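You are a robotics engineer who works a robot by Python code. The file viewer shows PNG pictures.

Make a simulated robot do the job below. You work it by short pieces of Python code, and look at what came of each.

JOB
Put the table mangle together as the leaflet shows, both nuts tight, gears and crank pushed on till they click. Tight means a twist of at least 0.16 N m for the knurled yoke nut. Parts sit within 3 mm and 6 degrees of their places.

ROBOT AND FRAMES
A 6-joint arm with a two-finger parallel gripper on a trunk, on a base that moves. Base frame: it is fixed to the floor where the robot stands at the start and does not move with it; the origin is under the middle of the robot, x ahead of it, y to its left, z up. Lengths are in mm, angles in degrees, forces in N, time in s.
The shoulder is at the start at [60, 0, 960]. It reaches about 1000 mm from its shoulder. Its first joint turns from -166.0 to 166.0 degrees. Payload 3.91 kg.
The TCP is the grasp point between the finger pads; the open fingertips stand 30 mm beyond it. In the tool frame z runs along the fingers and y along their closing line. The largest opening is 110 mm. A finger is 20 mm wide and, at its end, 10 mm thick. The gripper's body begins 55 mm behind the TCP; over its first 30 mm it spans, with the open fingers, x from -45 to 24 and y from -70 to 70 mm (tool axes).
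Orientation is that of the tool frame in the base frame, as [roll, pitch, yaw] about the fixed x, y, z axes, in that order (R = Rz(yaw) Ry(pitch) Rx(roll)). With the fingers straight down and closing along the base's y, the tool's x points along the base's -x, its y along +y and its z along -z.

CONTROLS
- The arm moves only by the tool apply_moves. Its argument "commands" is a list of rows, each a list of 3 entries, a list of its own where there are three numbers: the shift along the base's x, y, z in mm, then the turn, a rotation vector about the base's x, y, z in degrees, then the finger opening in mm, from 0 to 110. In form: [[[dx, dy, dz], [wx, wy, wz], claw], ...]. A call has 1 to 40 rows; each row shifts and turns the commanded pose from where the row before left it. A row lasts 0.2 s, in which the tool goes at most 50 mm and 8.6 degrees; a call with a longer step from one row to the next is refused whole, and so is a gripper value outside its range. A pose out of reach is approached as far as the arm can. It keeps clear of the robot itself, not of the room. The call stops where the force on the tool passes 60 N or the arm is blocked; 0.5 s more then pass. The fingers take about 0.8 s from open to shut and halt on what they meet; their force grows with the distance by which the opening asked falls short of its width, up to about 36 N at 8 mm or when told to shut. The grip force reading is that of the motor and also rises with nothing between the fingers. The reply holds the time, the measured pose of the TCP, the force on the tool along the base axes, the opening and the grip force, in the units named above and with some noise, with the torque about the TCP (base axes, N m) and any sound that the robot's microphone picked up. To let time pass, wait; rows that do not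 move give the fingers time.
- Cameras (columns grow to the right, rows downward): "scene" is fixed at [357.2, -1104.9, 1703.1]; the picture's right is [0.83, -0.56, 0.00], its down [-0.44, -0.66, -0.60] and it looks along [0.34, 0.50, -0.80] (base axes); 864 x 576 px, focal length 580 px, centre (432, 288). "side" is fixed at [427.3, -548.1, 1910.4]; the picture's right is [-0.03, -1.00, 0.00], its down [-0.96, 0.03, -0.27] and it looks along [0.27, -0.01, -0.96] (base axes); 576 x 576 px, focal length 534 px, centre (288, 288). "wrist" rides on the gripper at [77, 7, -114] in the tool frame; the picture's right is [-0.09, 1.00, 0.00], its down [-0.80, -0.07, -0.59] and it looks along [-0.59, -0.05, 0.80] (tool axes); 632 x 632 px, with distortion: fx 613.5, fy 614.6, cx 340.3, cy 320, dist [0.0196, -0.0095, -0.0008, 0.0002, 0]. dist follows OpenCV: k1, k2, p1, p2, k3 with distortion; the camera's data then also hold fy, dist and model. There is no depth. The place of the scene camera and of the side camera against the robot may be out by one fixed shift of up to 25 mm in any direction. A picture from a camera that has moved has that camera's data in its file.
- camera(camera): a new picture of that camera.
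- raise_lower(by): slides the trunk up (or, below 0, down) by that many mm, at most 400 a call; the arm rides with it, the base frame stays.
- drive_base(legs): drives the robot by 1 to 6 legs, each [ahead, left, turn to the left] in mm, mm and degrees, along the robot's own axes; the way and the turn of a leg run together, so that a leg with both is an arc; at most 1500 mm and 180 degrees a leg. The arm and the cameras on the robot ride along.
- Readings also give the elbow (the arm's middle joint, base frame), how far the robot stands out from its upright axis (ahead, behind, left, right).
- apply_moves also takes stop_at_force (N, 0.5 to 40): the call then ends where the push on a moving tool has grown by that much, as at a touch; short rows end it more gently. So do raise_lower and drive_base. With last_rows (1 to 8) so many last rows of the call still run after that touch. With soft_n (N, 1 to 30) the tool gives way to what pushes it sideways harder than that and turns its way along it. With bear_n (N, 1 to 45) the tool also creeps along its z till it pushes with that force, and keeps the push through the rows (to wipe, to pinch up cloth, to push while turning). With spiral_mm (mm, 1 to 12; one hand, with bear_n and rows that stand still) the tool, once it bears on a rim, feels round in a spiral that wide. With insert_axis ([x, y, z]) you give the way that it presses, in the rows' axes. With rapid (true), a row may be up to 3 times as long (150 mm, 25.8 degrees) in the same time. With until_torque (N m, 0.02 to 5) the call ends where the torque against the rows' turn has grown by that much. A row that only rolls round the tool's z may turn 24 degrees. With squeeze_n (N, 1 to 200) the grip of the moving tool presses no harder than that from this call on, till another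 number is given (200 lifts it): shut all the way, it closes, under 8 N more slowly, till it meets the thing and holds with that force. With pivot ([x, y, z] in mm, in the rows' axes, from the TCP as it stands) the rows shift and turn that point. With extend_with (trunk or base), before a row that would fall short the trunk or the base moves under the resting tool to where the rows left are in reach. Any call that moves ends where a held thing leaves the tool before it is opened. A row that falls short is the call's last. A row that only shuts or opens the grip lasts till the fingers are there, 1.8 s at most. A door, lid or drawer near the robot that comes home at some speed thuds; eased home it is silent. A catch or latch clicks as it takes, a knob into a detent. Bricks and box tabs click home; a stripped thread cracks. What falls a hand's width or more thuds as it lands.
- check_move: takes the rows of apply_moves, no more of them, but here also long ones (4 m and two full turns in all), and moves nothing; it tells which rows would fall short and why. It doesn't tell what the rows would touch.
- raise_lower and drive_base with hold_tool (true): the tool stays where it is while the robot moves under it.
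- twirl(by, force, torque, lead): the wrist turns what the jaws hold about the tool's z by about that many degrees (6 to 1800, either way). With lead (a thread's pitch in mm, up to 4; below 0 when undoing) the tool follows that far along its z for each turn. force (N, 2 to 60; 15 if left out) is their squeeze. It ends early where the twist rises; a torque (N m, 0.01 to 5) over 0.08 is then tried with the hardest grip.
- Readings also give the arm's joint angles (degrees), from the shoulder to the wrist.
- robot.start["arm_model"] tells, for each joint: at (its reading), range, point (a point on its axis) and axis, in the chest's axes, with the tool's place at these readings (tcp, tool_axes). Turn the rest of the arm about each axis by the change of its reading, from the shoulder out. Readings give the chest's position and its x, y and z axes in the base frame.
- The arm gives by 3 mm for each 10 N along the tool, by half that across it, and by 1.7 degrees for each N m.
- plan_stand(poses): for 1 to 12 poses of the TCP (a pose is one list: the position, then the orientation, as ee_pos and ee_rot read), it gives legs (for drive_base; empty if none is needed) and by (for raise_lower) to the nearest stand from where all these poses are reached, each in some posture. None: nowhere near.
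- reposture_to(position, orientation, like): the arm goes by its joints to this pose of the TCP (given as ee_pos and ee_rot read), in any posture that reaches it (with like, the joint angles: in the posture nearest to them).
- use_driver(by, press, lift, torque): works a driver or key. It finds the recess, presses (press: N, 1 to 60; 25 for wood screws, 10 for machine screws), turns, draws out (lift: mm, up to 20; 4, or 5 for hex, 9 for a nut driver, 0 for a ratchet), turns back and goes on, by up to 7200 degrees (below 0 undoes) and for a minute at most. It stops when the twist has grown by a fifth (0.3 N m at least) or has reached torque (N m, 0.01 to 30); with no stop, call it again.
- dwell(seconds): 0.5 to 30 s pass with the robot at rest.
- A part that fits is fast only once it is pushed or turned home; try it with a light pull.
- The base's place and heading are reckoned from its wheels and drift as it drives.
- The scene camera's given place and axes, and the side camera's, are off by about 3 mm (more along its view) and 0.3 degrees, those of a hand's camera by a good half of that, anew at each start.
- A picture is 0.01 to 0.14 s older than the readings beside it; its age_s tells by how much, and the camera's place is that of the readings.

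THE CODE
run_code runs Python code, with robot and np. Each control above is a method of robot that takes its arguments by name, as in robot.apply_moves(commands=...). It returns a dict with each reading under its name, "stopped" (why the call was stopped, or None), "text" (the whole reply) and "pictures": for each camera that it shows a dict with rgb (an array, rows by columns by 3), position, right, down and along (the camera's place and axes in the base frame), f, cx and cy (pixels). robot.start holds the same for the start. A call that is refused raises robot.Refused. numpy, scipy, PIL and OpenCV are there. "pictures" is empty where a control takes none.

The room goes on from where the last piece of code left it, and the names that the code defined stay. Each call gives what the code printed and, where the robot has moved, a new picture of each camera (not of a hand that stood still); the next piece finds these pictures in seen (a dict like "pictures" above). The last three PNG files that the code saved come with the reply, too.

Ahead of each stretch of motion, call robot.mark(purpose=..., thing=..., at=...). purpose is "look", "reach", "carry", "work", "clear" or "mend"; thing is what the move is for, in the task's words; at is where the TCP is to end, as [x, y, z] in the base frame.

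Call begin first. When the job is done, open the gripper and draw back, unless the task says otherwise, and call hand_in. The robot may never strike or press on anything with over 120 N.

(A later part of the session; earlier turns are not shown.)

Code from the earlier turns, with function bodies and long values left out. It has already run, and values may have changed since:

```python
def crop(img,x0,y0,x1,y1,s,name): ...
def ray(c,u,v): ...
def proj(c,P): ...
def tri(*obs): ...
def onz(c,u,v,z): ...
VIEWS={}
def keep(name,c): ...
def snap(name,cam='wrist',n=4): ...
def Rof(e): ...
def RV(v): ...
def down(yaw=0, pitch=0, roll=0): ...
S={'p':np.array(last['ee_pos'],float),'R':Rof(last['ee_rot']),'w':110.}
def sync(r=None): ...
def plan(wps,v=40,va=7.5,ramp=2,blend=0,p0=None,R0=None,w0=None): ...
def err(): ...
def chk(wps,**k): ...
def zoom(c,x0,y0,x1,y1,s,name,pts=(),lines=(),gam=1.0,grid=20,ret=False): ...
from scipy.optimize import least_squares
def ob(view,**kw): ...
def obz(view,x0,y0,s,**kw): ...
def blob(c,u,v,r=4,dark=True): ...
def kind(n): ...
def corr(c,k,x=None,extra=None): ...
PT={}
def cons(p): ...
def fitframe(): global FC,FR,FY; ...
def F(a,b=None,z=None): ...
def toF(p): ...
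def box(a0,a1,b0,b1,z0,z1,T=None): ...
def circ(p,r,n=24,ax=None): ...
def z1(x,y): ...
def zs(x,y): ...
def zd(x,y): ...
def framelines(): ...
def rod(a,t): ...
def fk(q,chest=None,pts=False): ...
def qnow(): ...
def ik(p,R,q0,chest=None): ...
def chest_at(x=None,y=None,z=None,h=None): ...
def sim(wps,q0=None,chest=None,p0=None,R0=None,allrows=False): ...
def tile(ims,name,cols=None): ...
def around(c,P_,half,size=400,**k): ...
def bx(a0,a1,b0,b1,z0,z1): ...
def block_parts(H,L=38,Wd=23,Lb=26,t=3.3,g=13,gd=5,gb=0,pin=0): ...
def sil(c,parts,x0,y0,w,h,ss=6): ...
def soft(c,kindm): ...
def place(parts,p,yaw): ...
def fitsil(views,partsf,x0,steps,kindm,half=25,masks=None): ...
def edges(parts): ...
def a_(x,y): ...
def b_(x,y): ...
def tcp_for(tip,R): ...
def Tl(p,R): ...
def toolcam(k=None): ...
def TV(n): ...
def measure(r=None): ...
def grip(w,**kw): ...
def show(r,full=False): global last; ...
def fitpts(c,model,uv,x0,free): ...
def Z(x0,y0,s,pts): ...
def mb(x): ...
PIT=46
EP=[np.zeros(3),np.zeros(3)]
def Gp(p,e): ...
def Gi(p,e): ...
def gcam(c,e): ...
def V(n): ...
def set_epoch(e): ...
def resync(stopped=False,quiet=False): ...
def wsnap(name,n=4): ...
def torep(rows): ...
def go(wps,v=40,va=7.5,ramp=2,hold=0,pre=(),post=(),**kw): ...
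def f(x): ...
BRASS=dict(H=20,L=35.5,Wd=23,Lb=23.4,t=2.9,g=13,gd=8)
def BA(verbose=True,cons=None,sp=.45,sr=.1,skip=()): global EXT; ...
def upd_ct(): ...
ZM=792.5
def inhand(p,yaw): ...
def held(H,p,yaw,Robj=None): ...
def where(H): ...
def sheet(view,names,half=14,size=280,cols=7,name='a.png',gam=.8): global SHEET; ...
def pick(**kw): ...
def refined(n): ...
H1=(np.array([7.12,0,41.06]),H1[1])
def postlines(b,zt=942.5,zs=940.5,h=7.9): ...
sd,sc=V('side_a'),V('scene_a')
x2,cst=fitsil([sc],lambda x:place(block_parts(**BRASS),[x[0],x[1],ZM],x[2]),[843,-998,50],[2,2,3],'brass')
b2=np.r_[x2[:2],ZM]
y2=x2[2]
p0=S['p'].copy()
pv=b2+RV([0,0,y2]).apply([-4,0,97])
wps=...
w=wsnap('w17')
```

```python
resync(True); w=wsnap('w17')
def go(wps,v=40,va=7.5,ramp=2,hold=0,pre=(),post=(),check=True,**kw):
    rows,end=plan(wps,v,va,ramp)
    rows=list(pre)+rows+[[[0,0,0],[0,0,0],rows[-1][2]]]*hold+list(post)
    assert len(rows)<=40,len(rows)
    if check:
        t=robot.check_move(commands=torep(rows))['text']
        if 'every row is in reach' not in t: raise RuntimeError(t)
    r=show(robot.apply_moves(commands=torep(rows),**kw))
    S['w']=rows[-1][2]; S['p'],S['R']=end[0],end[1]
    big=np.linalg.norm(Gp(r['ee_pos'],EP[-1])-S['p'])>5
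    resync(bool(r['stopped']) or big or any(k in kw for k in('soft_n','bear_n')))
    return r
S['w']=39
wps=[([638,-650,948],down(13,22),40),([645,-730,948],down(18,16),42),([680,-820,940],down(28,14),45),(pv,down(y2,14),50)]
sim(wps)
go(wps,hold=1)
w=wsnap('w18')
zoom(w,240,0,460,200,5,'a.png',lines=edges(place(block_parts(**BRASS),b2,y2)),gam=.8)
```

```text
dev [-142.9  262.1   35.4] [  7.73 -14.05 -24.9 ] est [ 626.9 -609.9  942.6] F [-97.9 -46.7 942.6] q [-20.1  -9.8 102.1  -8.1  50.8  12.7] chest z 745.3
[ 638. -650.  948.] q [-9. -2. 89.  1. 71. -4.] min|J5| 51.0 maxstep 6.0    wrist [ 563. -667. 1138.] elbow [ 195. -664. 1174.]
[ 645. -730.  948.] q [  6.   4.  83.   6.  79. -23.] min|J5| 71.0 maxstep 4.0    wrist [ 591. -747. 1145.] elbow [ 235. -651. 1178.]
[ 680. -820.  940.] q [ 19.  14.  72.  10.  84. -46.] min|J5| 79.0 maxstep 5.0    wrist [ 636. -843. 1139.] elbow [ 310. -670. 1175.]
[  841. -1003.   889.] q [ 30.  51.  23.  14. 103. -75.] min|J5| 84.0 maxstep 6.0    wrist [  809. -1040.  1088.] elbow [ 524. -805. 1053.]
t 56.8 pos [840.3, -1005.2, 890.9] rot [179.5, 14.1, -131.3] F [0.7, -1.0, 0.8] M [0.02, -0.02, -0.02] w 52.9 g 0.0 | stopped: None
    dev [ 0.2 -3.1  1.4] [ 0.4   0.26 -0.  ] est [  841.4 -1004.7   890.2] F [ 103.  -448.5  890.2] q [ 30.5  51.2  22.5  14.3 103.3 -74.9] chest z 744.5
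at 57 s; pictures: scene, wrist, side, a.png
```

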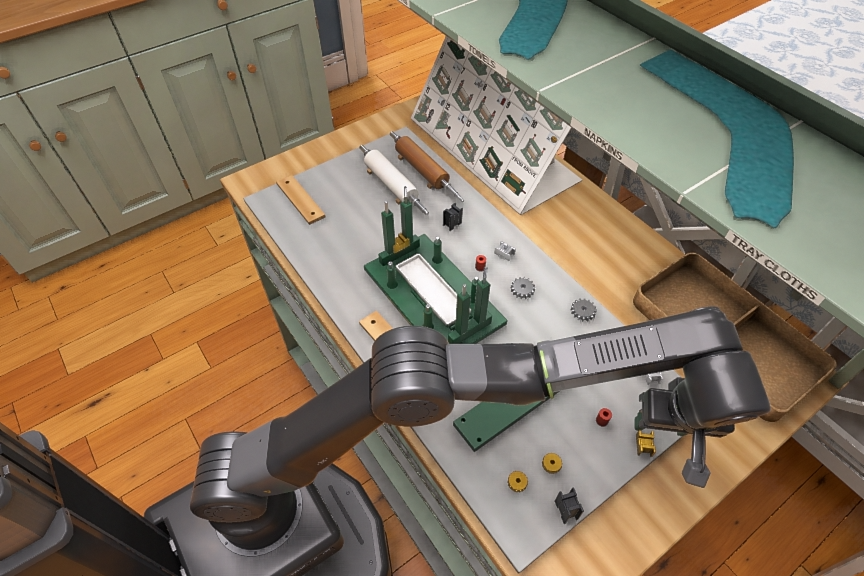

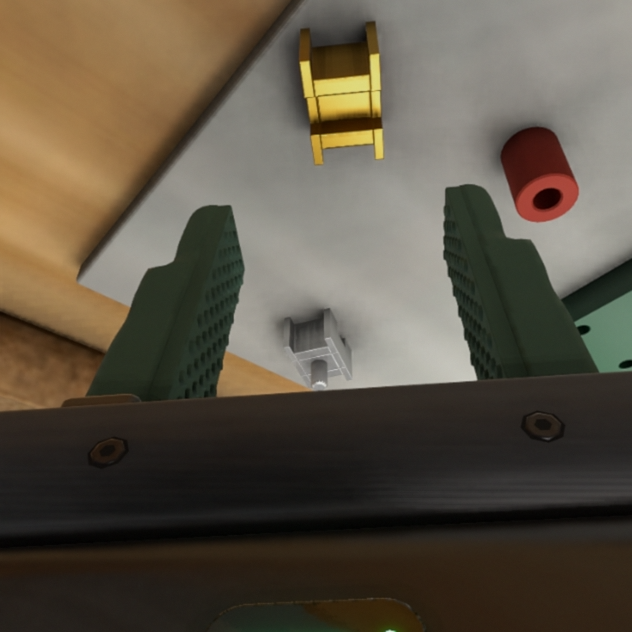

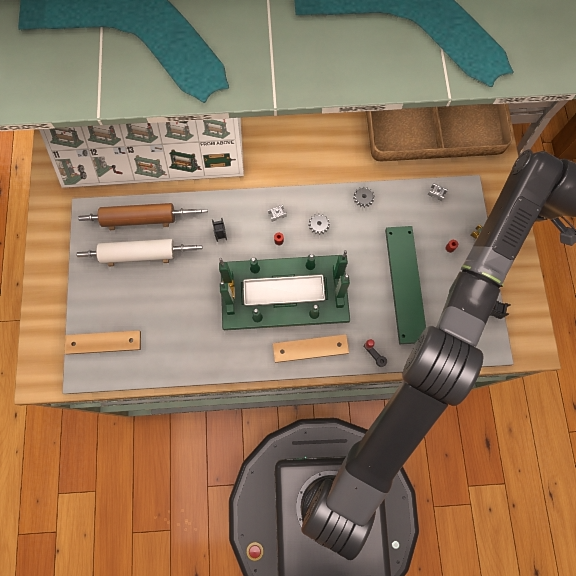

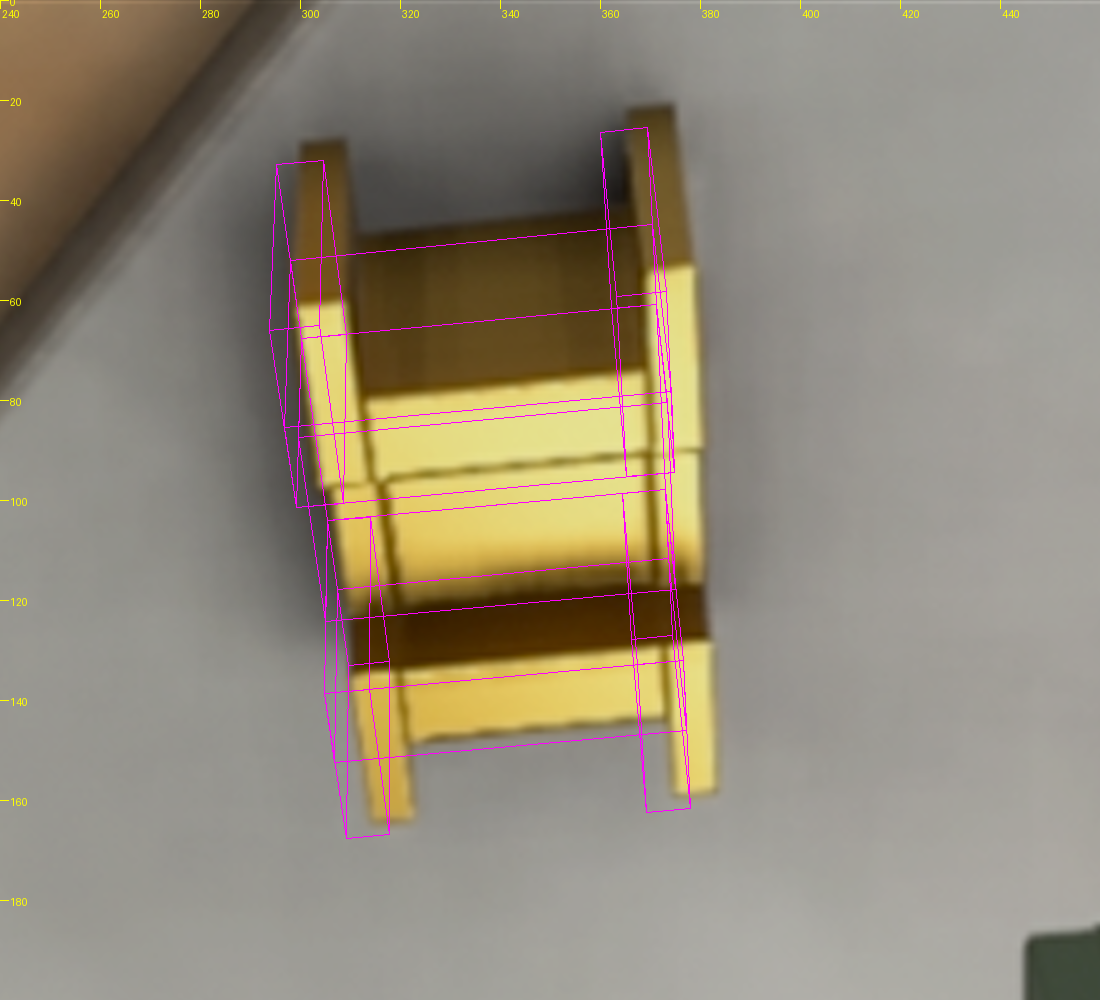

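```python
uv=Z(240,0,5,[(301,143),(346,138),(673,103),(627,108),(298,306),(345,301),(694,264),(648,269),(371,824),(415,820),(718,793),(674,797),(505,385),(538,729),(495,220)])
x,e=fitpts(w,mb,uv,[*b2[:2],y2,20,35.8,23.1,23.6,2.9,ZM],[0,1,2]);print(x.round(2),e)
obz('w18',240,0,5,b2a=(301,143),b2b=(673,103),b2c=(298,306),b2d=(694,264),b2e=(371,824),b2f=(718,793))
PT['red2']=tri((sd,453.5,243.5),(sc,605.5,413))[0]; PT['sil2']=tri((sd,439,188),(sc,655,360.5))[0]
sheet('w17',['pegFR','pegBR','pegFL','pegBL','red1','sil1','bk1c','bk1d'],half=15,size=180,cols=10,name='a.png'); SH1=SHEET
sheet('w18',['red2','sil2','ykBR','ykBL'],half=20,size=180,cols=10,name='b.png'); SH2=SHEET
tile([around(c,PT[k],9,180) for k in('red2','sil2') for c in(sd,sc)],'c.png')
```

```text
[ 841.77 -999.66   48.98   20.     35.8    23.1    23.6     2.9   792.5 ] 0.25861671578611173
at 57 s; pictures: a.png, b.png, c.png
```

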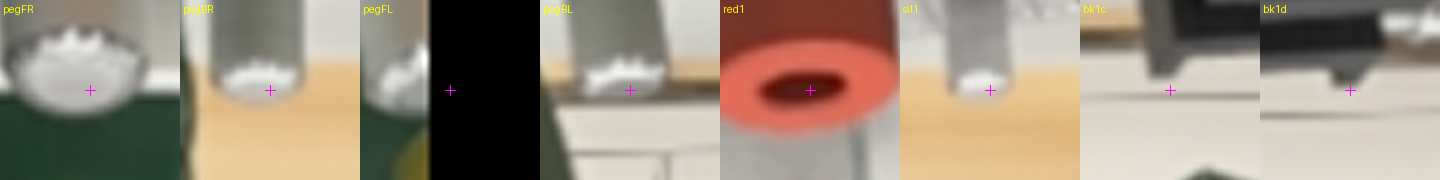

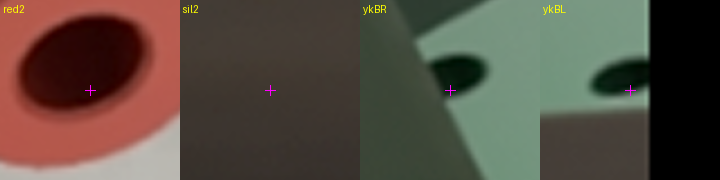

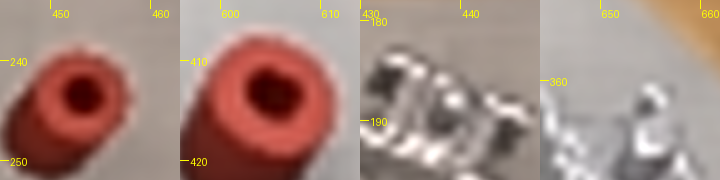

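```python
SHEET=SH1; pick(pegFR=(77,83),pegBR=(259,88),pegBL=(624,86),red1=(802,89),sil1=(981,89),bk1c=(1163,78),bk1d=(1347,86))
SHEET=SH2; pick(red2=(84,64),ykBR=(452,76),ykBL=(625,77))
ob('side_a',red2=blob(VIEWS['side_a'],453.4,243.4,3)); ob('scene_a',red2=blob(VIEWS['scene_a'],605.4,413.2,4))
BA(cons=cons,verbose=['red2','ykBR','ykBL','gear1','red1']);fitframe()
w=V('w18'); x,e=fitpts(w,mb,uv,[*b2[:2],y2,20,35.8,23.1,23.6,2.9,792],[0,1,2]);print(x.round(2),e)
b2=np.r_[x[:2],792.0]; y2=x[2]
Rg=down(y2,PIT); tip=b2+RV([0,0,y2]).apply([-1,0,11]); pg=tcp_for(tip,Rg)
go([(pg+RV([0,0,y2]).apply([-6,0,22]),Rg,44),(pg,None,36,10)])
w=wsnap('w19')
zoom(w,230,120,450,340,4,'a.png',lines=edges(place(block_parts(**BRASS),b2,y2)),gam=.7)
```

```text
scene [-5.39 -7.53 -0.01 -0.18  0.03 -0.06] side [-3.85 -7.11  2.16 -0.06  0.17 -0.23] wrist [-0.17  0.17  0.99  0.07 -0.17 -0.01] EP [[1.1, -1.24, -0.03]] 
cost 30.4 {} {'w9': [-0.5, -0.0, -0.1]}
red2 [ 815.1 -931.2  821.7]; ykBR [ 849.3 -840.7  809.3]; ykBL [ 848.4 -798.9  809.1]; gear1 [ 879.  -642.9  805.5]; red1 [ 843.4 -552.   820.4]; 
frame [ 723.13 -560.05    0.  ] 1.9
pinFL [-21.  114.8 968.6]; studBL [ 21.  114.8 982.4]; pinFR [ -21.  -114.7  968.7]; studBR [  21.  -114.8  982.3]; pegFL [-53.9  60.  875.6]; pegBL [ 53.9  59.7 875.7]; pegFR [-54.  -59.7 875.5]; pegBR [ 53.6 -59.9 875.5]; 
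[ 842.33 -999.21   48.94   20.     35.8    23.1    23.6     2.9   792.  ] 0.2568132285932157
t 59.3 pos [827.8, -1014.9, 826.1] rot [-179.8, 46.1, -131.1] F [0.2, 0.3, -0.6] M [-0.01, -0.01, 0.01] w 35.4 g 0.2 | stopped: None
    dev [1.  0.2 2.3] [-0.01 -0.14 -0.22] est [  828.1 -1016.1   825.1] F [  89.7 -459.3  825.1] q [ 41.8  50.5  38.1  46.1  90.9 -89.1] chest z 744.5
at 59 s; pictures: scene, wrist, side, a.png
```

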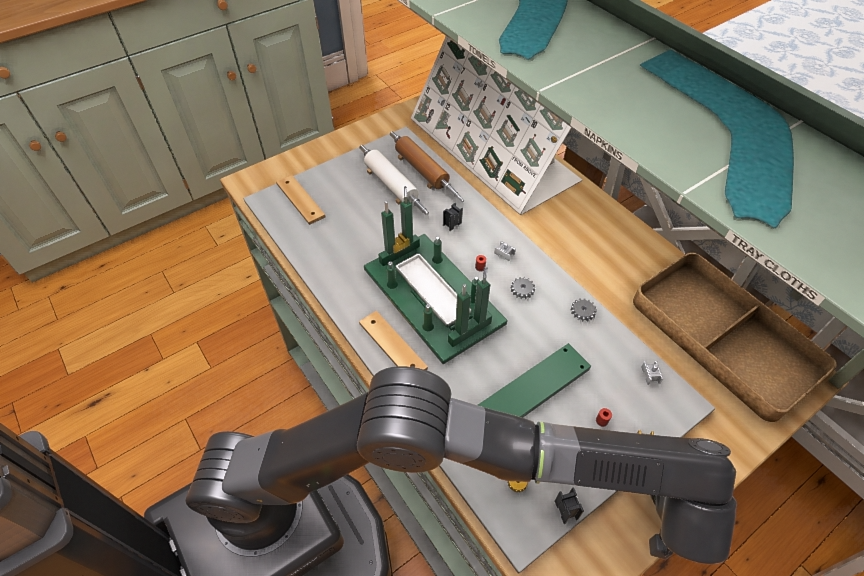

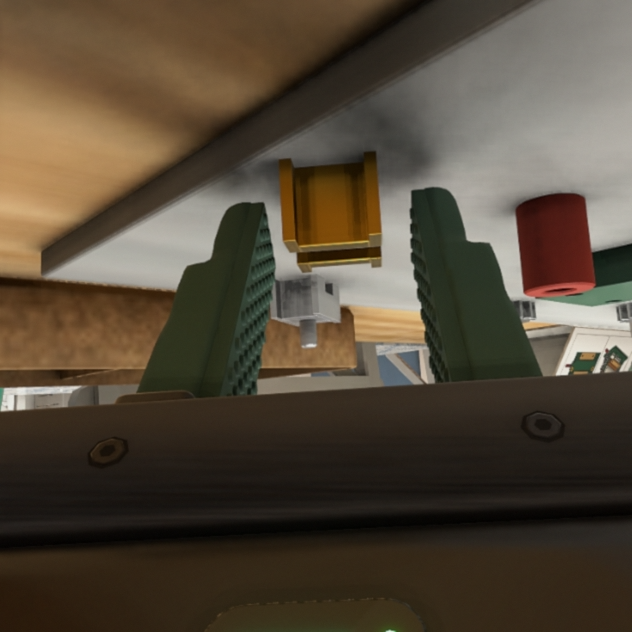

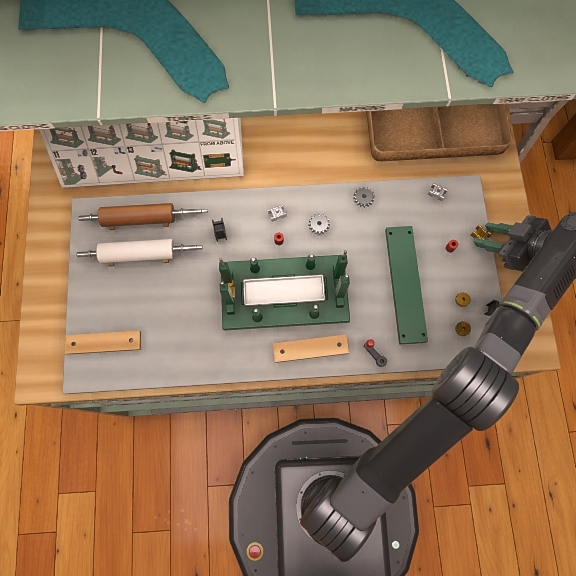

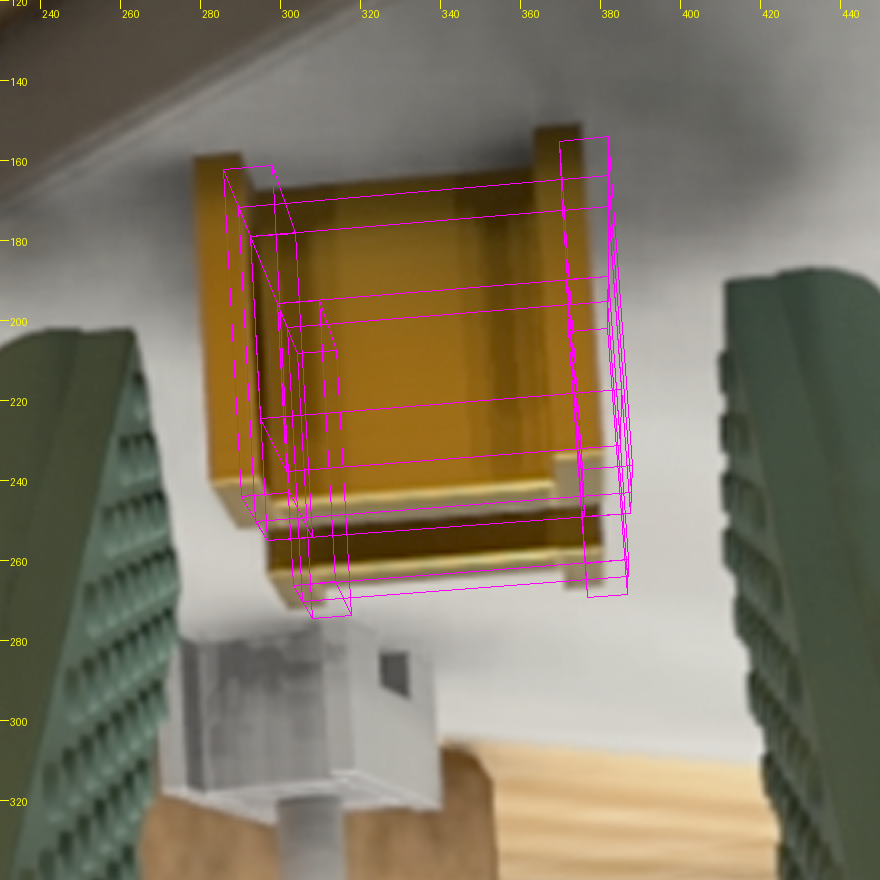

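```python
obz('w19',230,120,4,b2a=(193,157),b2b=(581,123),b2c=(210,482),b2d=(602,451),b2e=(289,608),b2f=(603,585))
grip(0)
w=wsnap('w20')
def edgefit(c,segs,T0,free,prior=None,iters=6,rng=3.0,show=None):
    """fit a rigid model (list of 3-D segments, object frame) to image edges. T0=(p,R); free: indices of (dx,dy,dz,rx,ry,rz) in the object's axes"""
    from scipy.ndimage import map_coordinates,gaussian_filter
    img=[gaussian_filter(c['rgb'][...,i].astype(float),0.7) for i in range(3)]
    P_=[];D_=[]
    for a,b in segs:
        a,b=np.array(a,float),np.array(b,float); n=max(2,int(np.linalg.norm(b-a)/1.0))
        for t in np.linspace(.15,.85,n): P_.append(a+(b-a)*t);D_.append((b-a)/np.linalg.norm(b-a))
    P_,D_=np.array(P_),np.array(D_); x=np.zeros(6)
    def W(x,P): return T0[0]+T0[1].apply(x[:3]+RV(x[3:]).apply(P))
    for it in range(iters):
        q=proj(c,W(x,P_)); t=proj(c,W(x,P_+D_*.1))-q; t/=np.linalg.norm(t,axis=1)[:,None]; nn=np.c_[-t[:,1],t[:,0]]
        r=max(1.5,rng*0.7**it); s=np.arange(-r,r+.01,.1); X=q[:,None]+s[None,:,None]*nn[:,None]
        g=sum((map_coordinates(I,[X[...,1]+.4*nn[:,None,1],X[...,0]+.4*nn[:,None,0]],order=3,prefilter=False)-map_coordinates(I,[X[...,1]-.4*nn[:,None,1],X[...,0]-.4*nn[:,None,0]],order=3,prefilter=False))**2 for I in img)
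        k=g.argmax(1); ok=(k>0)&(k<len(s)-1)&(g.max(1)>12); tgt=q+s[k][:,None]*nn
        def f(y):
            z=np.zeros(6);z[free]=y; r_=((proj(c,W(z,P_))-tgt)*nn).sum(1)[ok]
            return np.r_[r_,y/np.array(prior)] if prior is not None else r_
        so=least_squares(f,x[free],loss='soft_l1',f_scale=.4); x[free]=so.x
    return x,(T0[0]+T0[1].apply(x[:3]),T0[1]*RV(x[3:])),round(float(np.sqrt(np.mean(so.fun**2))),2),f'{ok.sum()}/{len(ok)}'
l,hw,t,H=17.9,11.55,2.9,20
segs=[]
for s in(-1,1):
    segs+=[((-l,s*hw,0),(-l,s*hw,6)),((-l,s*hw,0),(-l,s*(hw-t),0)),((-l,s*hw,H),(-l,s*(hw-t),H)),((l,s*hw,H),(l,s*(hw-t),H))]
segs+=[((-11.8,-7,0),(-11.8,7,0)),((-l,hw-t,1),(-l,hw-t,19)),((-l,-hw,6),(-l,-hw,19)),((-l,hw,6),(-l,hw,19))]
for n in('w11','w12','w20'):
    x,T,e,k=edgefit(TV(n),segs,H1,[0,1,2],rng=6 if n=='w20' else 3); print(n,x.round(2),T[0].round(2),e,k)
H2=T
zoom(TV('w20'),250,130,420,300,5,'a.png',lines=[H2[1].apply(np.array(s))+H2[0] for s in segs],gam=.7)
```

```text
t 60.1 pos [828.4, -1014.5, 827.2] rot [179.9, 46.2, -131.3] F [0.3, -0.9, 0.3] M [-0.04, -0.01, 0.0] w 22.5 g 36.2 | stopped: None
    mean force: [0.13, -0.15, -0.07]
    dev [1.7 0.8 1.9] [ 0.16 -0.03 -0.15] est [  828.8 -1015.7   825.7] F [  90.4 -459.   825.7] q [ 41.8  50.5  38.1  46.1  90.9 -89. ] chest z 744.5
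w11 [-1.53 -0.03  0.33  0.    0.    0.  ] [ 7.95 -0.03 39.73] 0.52 79/82
w12 [-1.69 -0.01  0.46  0.    0.    0.  ] [ 7.96 -0.01 39.52] 0.52 70/82
w20 [-4.59 -0.09  0.12  0.    0.    0.  ] [10.21 -0.09 37.66] 0.42 81/82
at 60 s; pictures: scene, wrist, side, a.png
```

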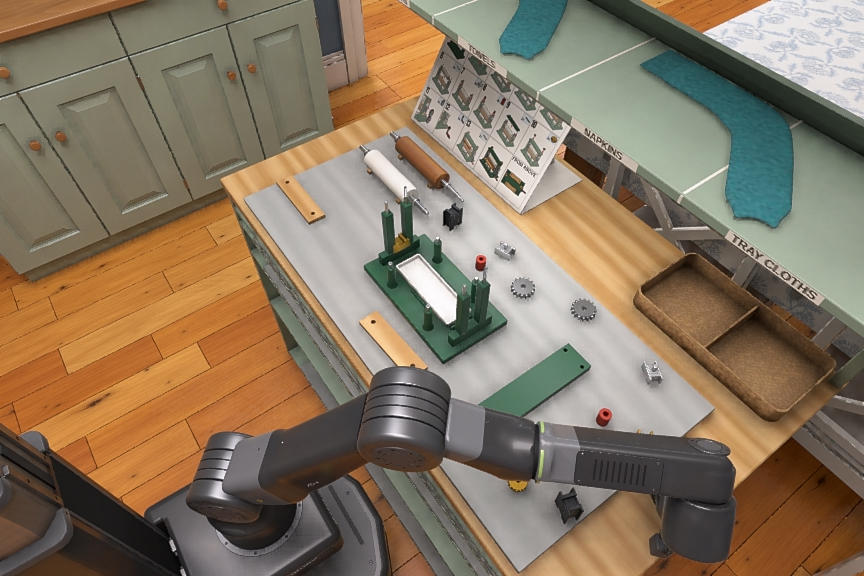

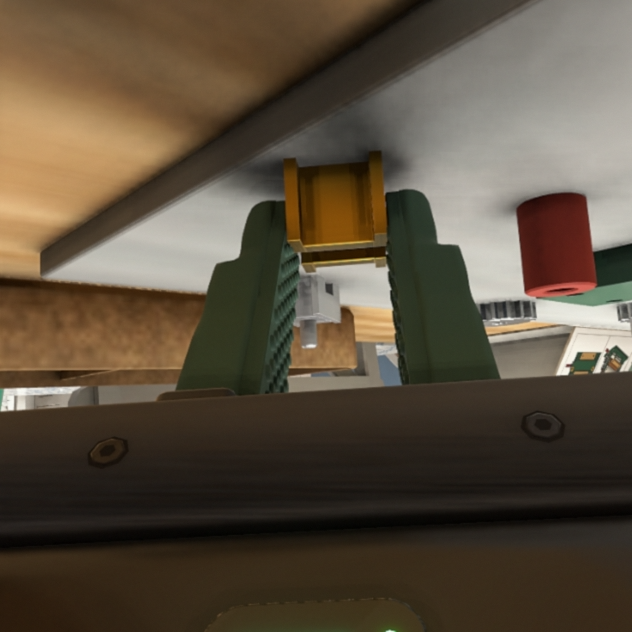

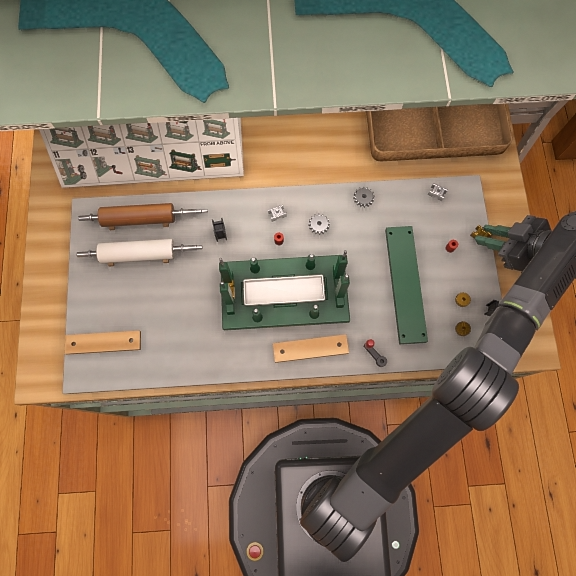

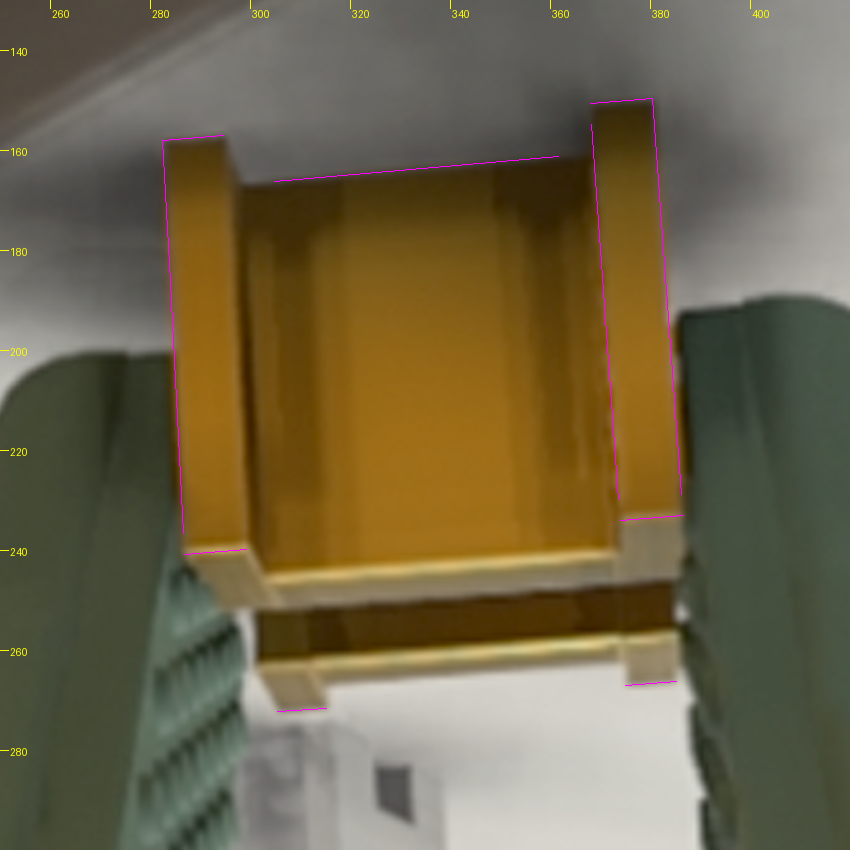

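```python
BR_=-114.75
robot.mark(purpose='carry',thing='second brass bearing',at=held(H2,F(0,BR_,835),FY)[0].round().tolist())
wps=[(S['p']+[0,0,30],None,0,20),(*held(H2,F(60,-330,930),30),0),(*held(H2,F(5,-170,993),FY+3),0),(*held(H2,F(0.3,BR_-3,993),FY),0,25),(*held(H2,F(0.3,BR_,984),FY),0,10),(*held(H2,F(0.3,BR_,947),FY),0,10)]
sim(wps)
go(wps,hold=1)
w=wsnap('w21')
def postsegs(h=7.9):
    # in post-pair frame (origin at slot middle, z absolute): front post's near vertical edges, pin and stud sides
    s=[]
    for u in(-1,1):
        s+=[((-21-h,u*h,912),(-21-h,u*h,939)),((-21,u*3,946),(-21,u*3,965))]
    s+=[((-21-h,-6,940.3),(-21-h,6,940.3))]
    return s
p,R=where(H2); print(toF(p))
x,T,e,k=edgefit(w,postsegs(),(F(0,BR_,0),FR),[0,1,2],prior=[1,5,2],rng=6);print(x.round(2),e,k)
zoom(w,260,20,420,340,3.6,'a.png',lines=[T[1].apply(np.array(s))+T[0] for s in postsegs()]+[R.apply(np.array(s))+p for s in segs],pts=[PT['pinFR'],PT['studBR']],gam=.6)
```

```text
[  828. -1016.   855.] q [ 42.  50.  35.  46.  94. -86.] min|J5| 91.0 maxstep 2.0    wrist [  731. -1127.   997.] elbow [ 485. -851. 1059.]
[ 777. -898.  963.] q [ 34.  24.  59.  42.  76. -67.] min|J5| 76.0 maxstep 4.0    wrist [ 648. -972. 1105.] elbow [ 369. -727. 1158.]
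[ 714. -731. 1026.] q [  5.  -1.  82.   9.  53. -12.] min|J5| 53.0 maxstep 8.0    wrist [ 566. -744. 1168.] elbow [ 208. -651. 1174.]
[ 707. -678. 1026.] q [-7. -3. 86. -5. 51.  7.] min|J5| 51.0 maxstep 6.0    wrist [ 559. -683. 1168.] elbow [ 191. -664. 1172.]
[ 707. -675. 1017.] q [-7. -3. 88. -6. 49.  8.] min|J5| 49.0 maxstep 2.0    wrist [ 559. -680. 1159.] elbow [ 191. -664. 1172.]
[ 707. -675.  980.] q [-7. -2. 93. -6. 43.  8.] min|J5| 43.0 maxstep 2.0    wrist [ 559. -680. 1122.] elbow [ 195. -664. 1172.]
t 64.9 pos [704.4, -674.1, 981.0] rot [-179.9, 46.3, -178.0] F [0.5, -0.5, -1.5] M [0.05, 0.04, -0.01] w 22.5 g 36.0 | stopped: None
    dev [-1.3 -0.5  0.6] [-0.01 -0.19  0.04] est [ 706.4 -675.6  980.8] F [ -20.5 -114.9  980.8] q [-7.  -2.6 93.7 -5.8 42.7  8. ] chest z 745.7
[  -0.35462824 -115.00340402  947.3854507 ]
[ 0.31 -0.03  0.14  0.    0.    0.  ] 0.24 100/104
at 65 s; pictures: scene, wrist, side, a.png
```

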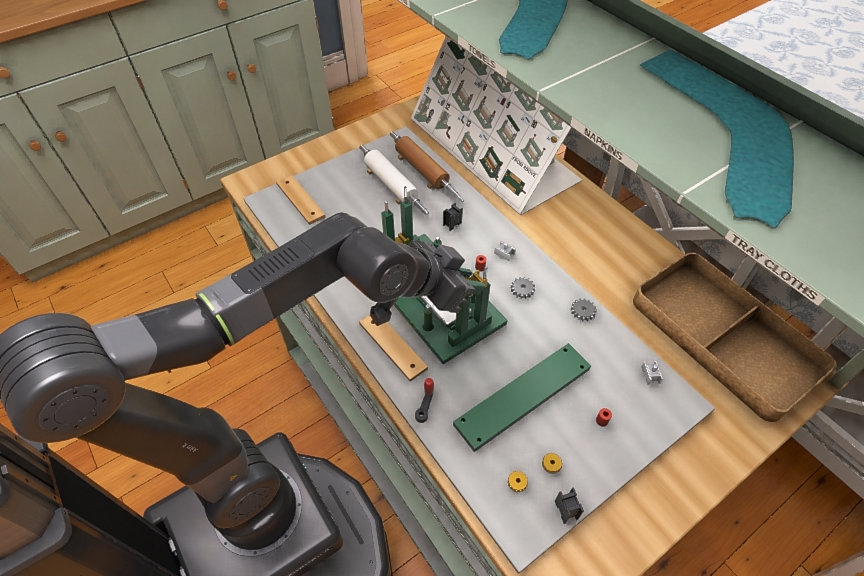

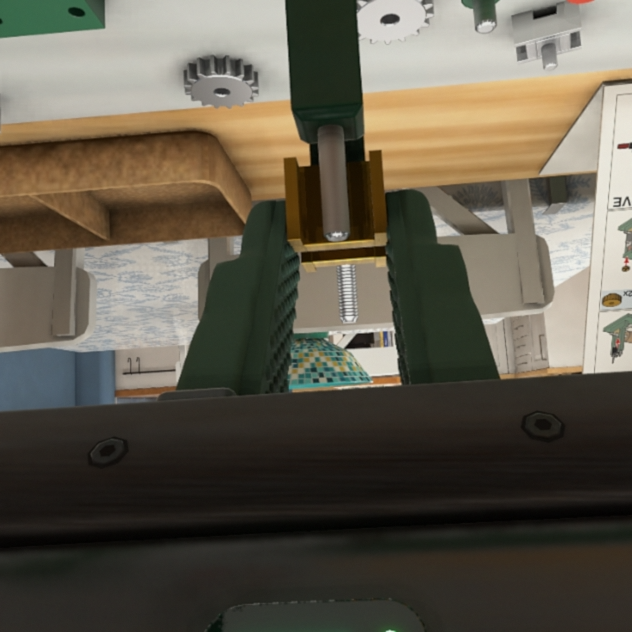

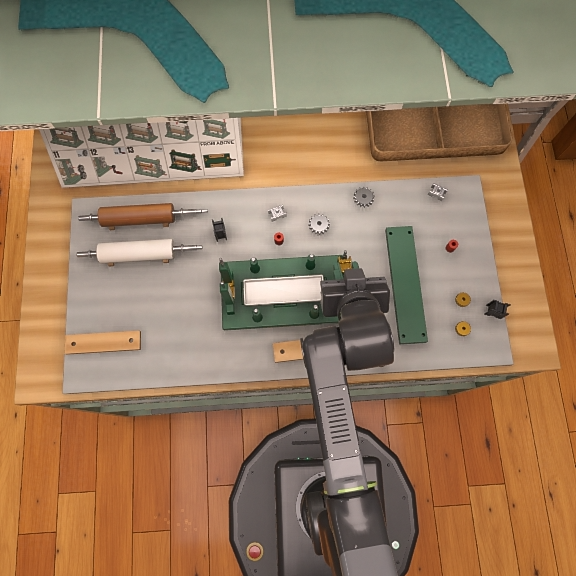

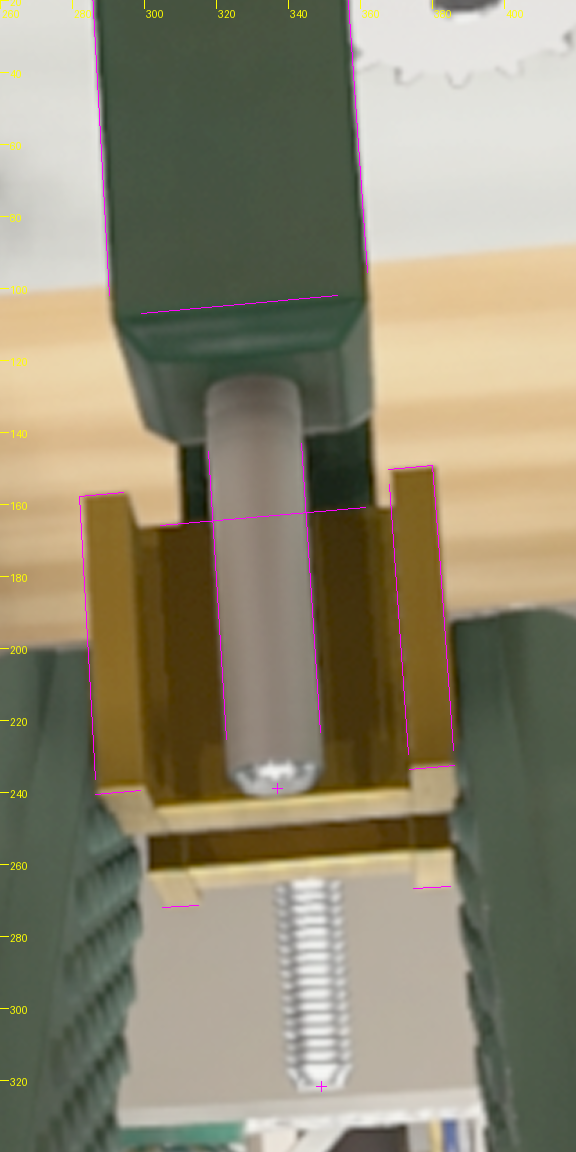

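```python
p0=S['p'].copy()
go([(p0+FR.apply([0.9,0.2,-4]),None,0,4),(p0+FR.apply([0.9,0.2,-32]),None,0,4)],ramp=1,stop_at_force=18)
print(toF(where(H2)[0]))
```

```text
t 67.1 pos [704.2, -673.4, 949.2] rot [-179.9, 46.2, -177.9] F [3.2, 0.4, 0.5] M [0.01, -0.04, -0.01] w 22.5 g 36.1 | stopped: None
    dev [-2.3  0.1  0.8] [-0.06 -0.01  0.1 ] est [ 706.4 -675.1  949. ] F [ -20.5 -114.5  949. ] q [-7.1 -1.7 98.1 -6.7 37.6  9.2] chest z 745.7
[  -0.37206954 -114.54301947  915.59471876]
at 67 s; pictures: scene, wrist, side
```

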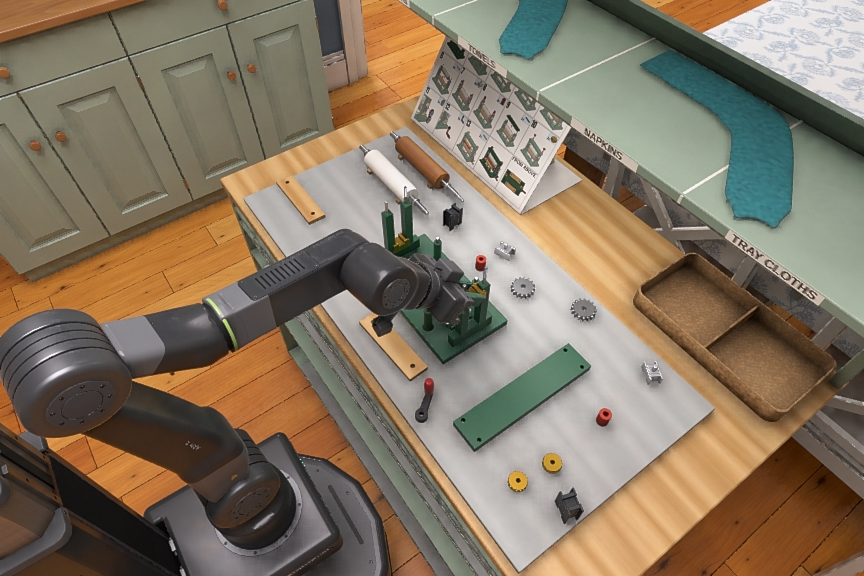

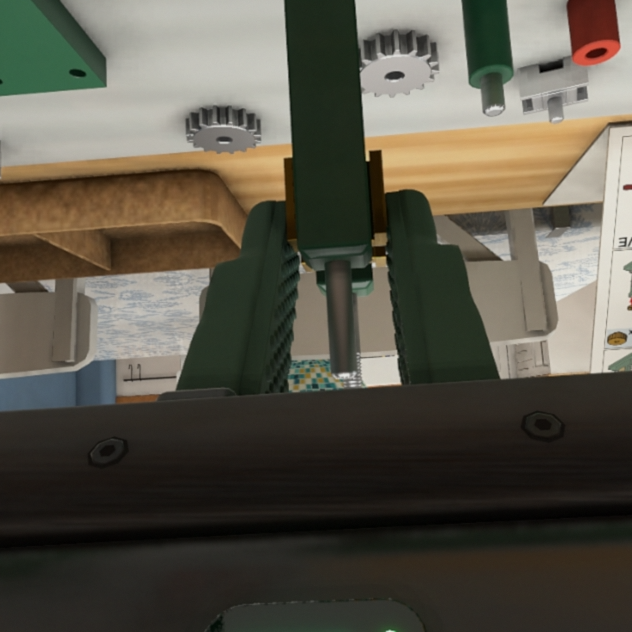

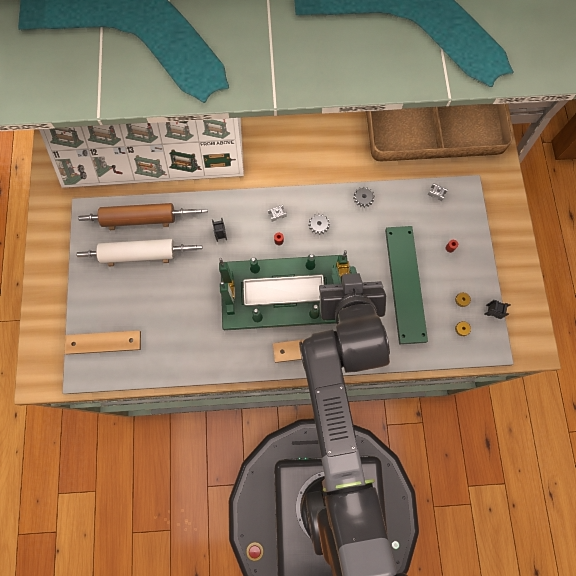

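```python
wsnap('w22')
p0=S['p'].copy()
go([(p0+FR.apply([1.2,0,-5]),None,0,5),(p0+FR.apply([1.2,0,-74]),None,0,5),(p0+FR.apply([1.2,0,-86]),None,0,2.5)],ramp=1,stop_at_force=10)
print(toF(where(H2)[0]))
```

```text
t 71.7 pos [704.8, -673.7, 870.2] rot [-179.8, 46.5, -178.1] F [-0.9, -3.3, 0.6] M [-0.03, 0.02, -0.05] w 22.5 g 35.1 | stopped: stopped in row 20: the force on the tool changed by as much as was asked; the commanded pose now lies on the row's line, as far along as the tool got
    stopped in row 20: the force on the tool changed by as much as was asked; the commanded pose now lies on the row's line, as far along as the tool got
    dev [-2.1  0.1  7.3] [-0.12 -0.3  -0.25] est [ 706.2 -675.1  870.1] F [ -20.8 -114.4  870.1] q [ -7.2   2.5 108.9 -11.7  22.6  14.8] chest z 745.6
[  -0.45002536 -114.64515552  836.80718512]
at 72 s; pictures: scene, wrist, side
```

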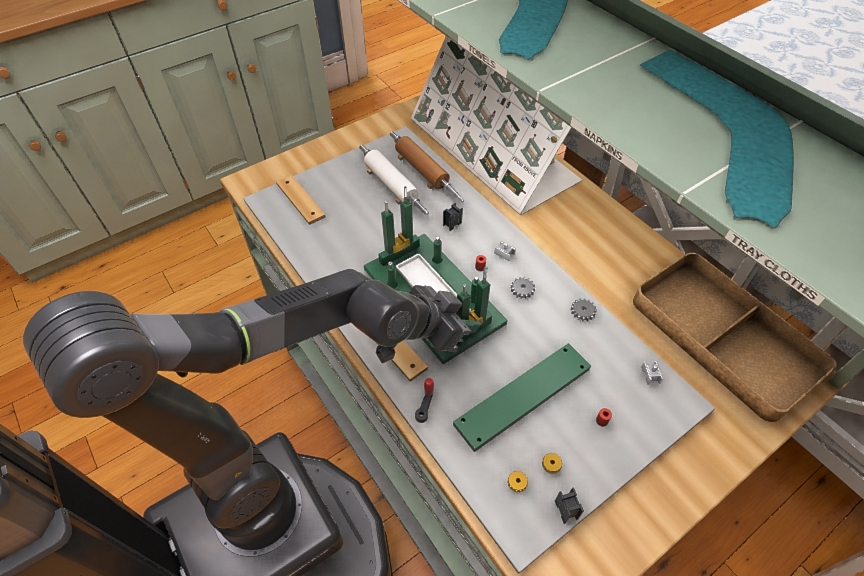

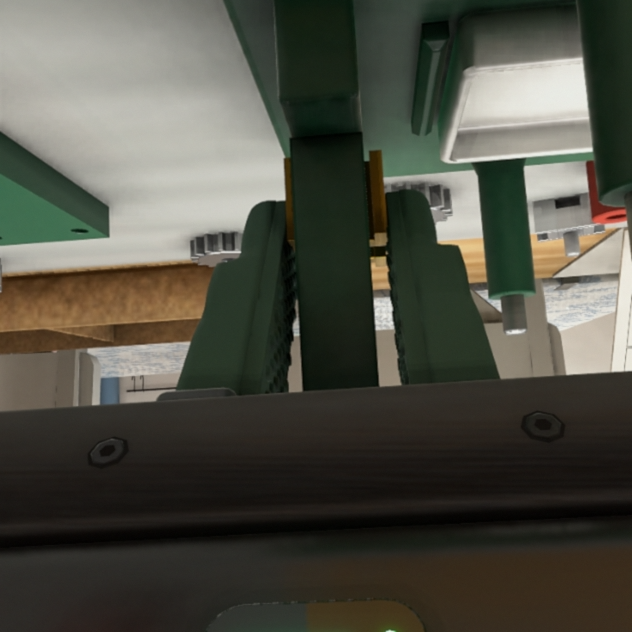

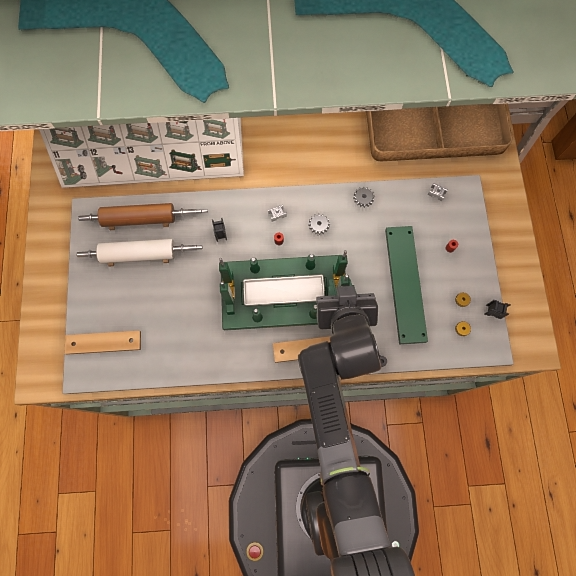

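```python
wsnap('w23')
robot.mark(purpose='clear',thing='second brass bearing',at=(S['p']+[0,0,190]).round().tolist())
grip(36)
def trunk(dz,**kw):
    r=show(robot.raise_lower(by=dz,**kw))
    if not kw.get('hold_tool'): S['p']=S['p']+[0,0,dz]
    resync(bool(r['stopped']) or bool(kw.get('hold_tool'))); return r
trunk(190)
w=wsnap('w24')
sd,sc=V('side_a'),V('scene_a'); s0,c0=V('side0'),V('scene0')
tile([zoom(s0,65,195,215,275,10,None,ret=True,gam=.9),zoom(c0,350,120,500,200,10,None,ret=True,gam=.9)],'a.png',1)
tile([zoom(s0,150,100,250,130,8,None,ret=True),zoom(c0,460,40,520,90,8,None,ret=True)],'b.png')
```

```text
t 72.6 pos [705.3, -673.8, 868.9] rot [179.8, 46.1, -178.4] F [-0.4, -0.7, -1.0] M [0.02, 0.0, -0.03] w 35.4 g 0.0 | stopped: None
    mean force: [-0.14, -1.48, 0.35]
    dev [ 0.4  0.9 -0.9] [0.32 0.43 0.01] est [ 706.4 -674.6  869.6] F [ -20.5 -113.9  869.6] q [ -7.3   2.6 108.6 -10.9  23.2  14.3] chest z 745.7
t 75.5 pos [704.9, -671.5, 1059.5] rot [179.8, 46.1, -178.4] F [-0.5, -0.2, -0.4] M [-0.03, 0.02, 0.02] w 35.4 g 0.1 | stopped: None
    dev [ 0.2  1.3 -0.6] [0.12 0.23 0.05] est [ 706.5 -673.9 1059.3] F [ -20.4 -113.3 1059.3] q [ -7.4   2.6 108.8 -11.1  23.   14.6] chest z 936.3
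at 76 s; pictures: scene, wrist, side, a.png, b.png
```

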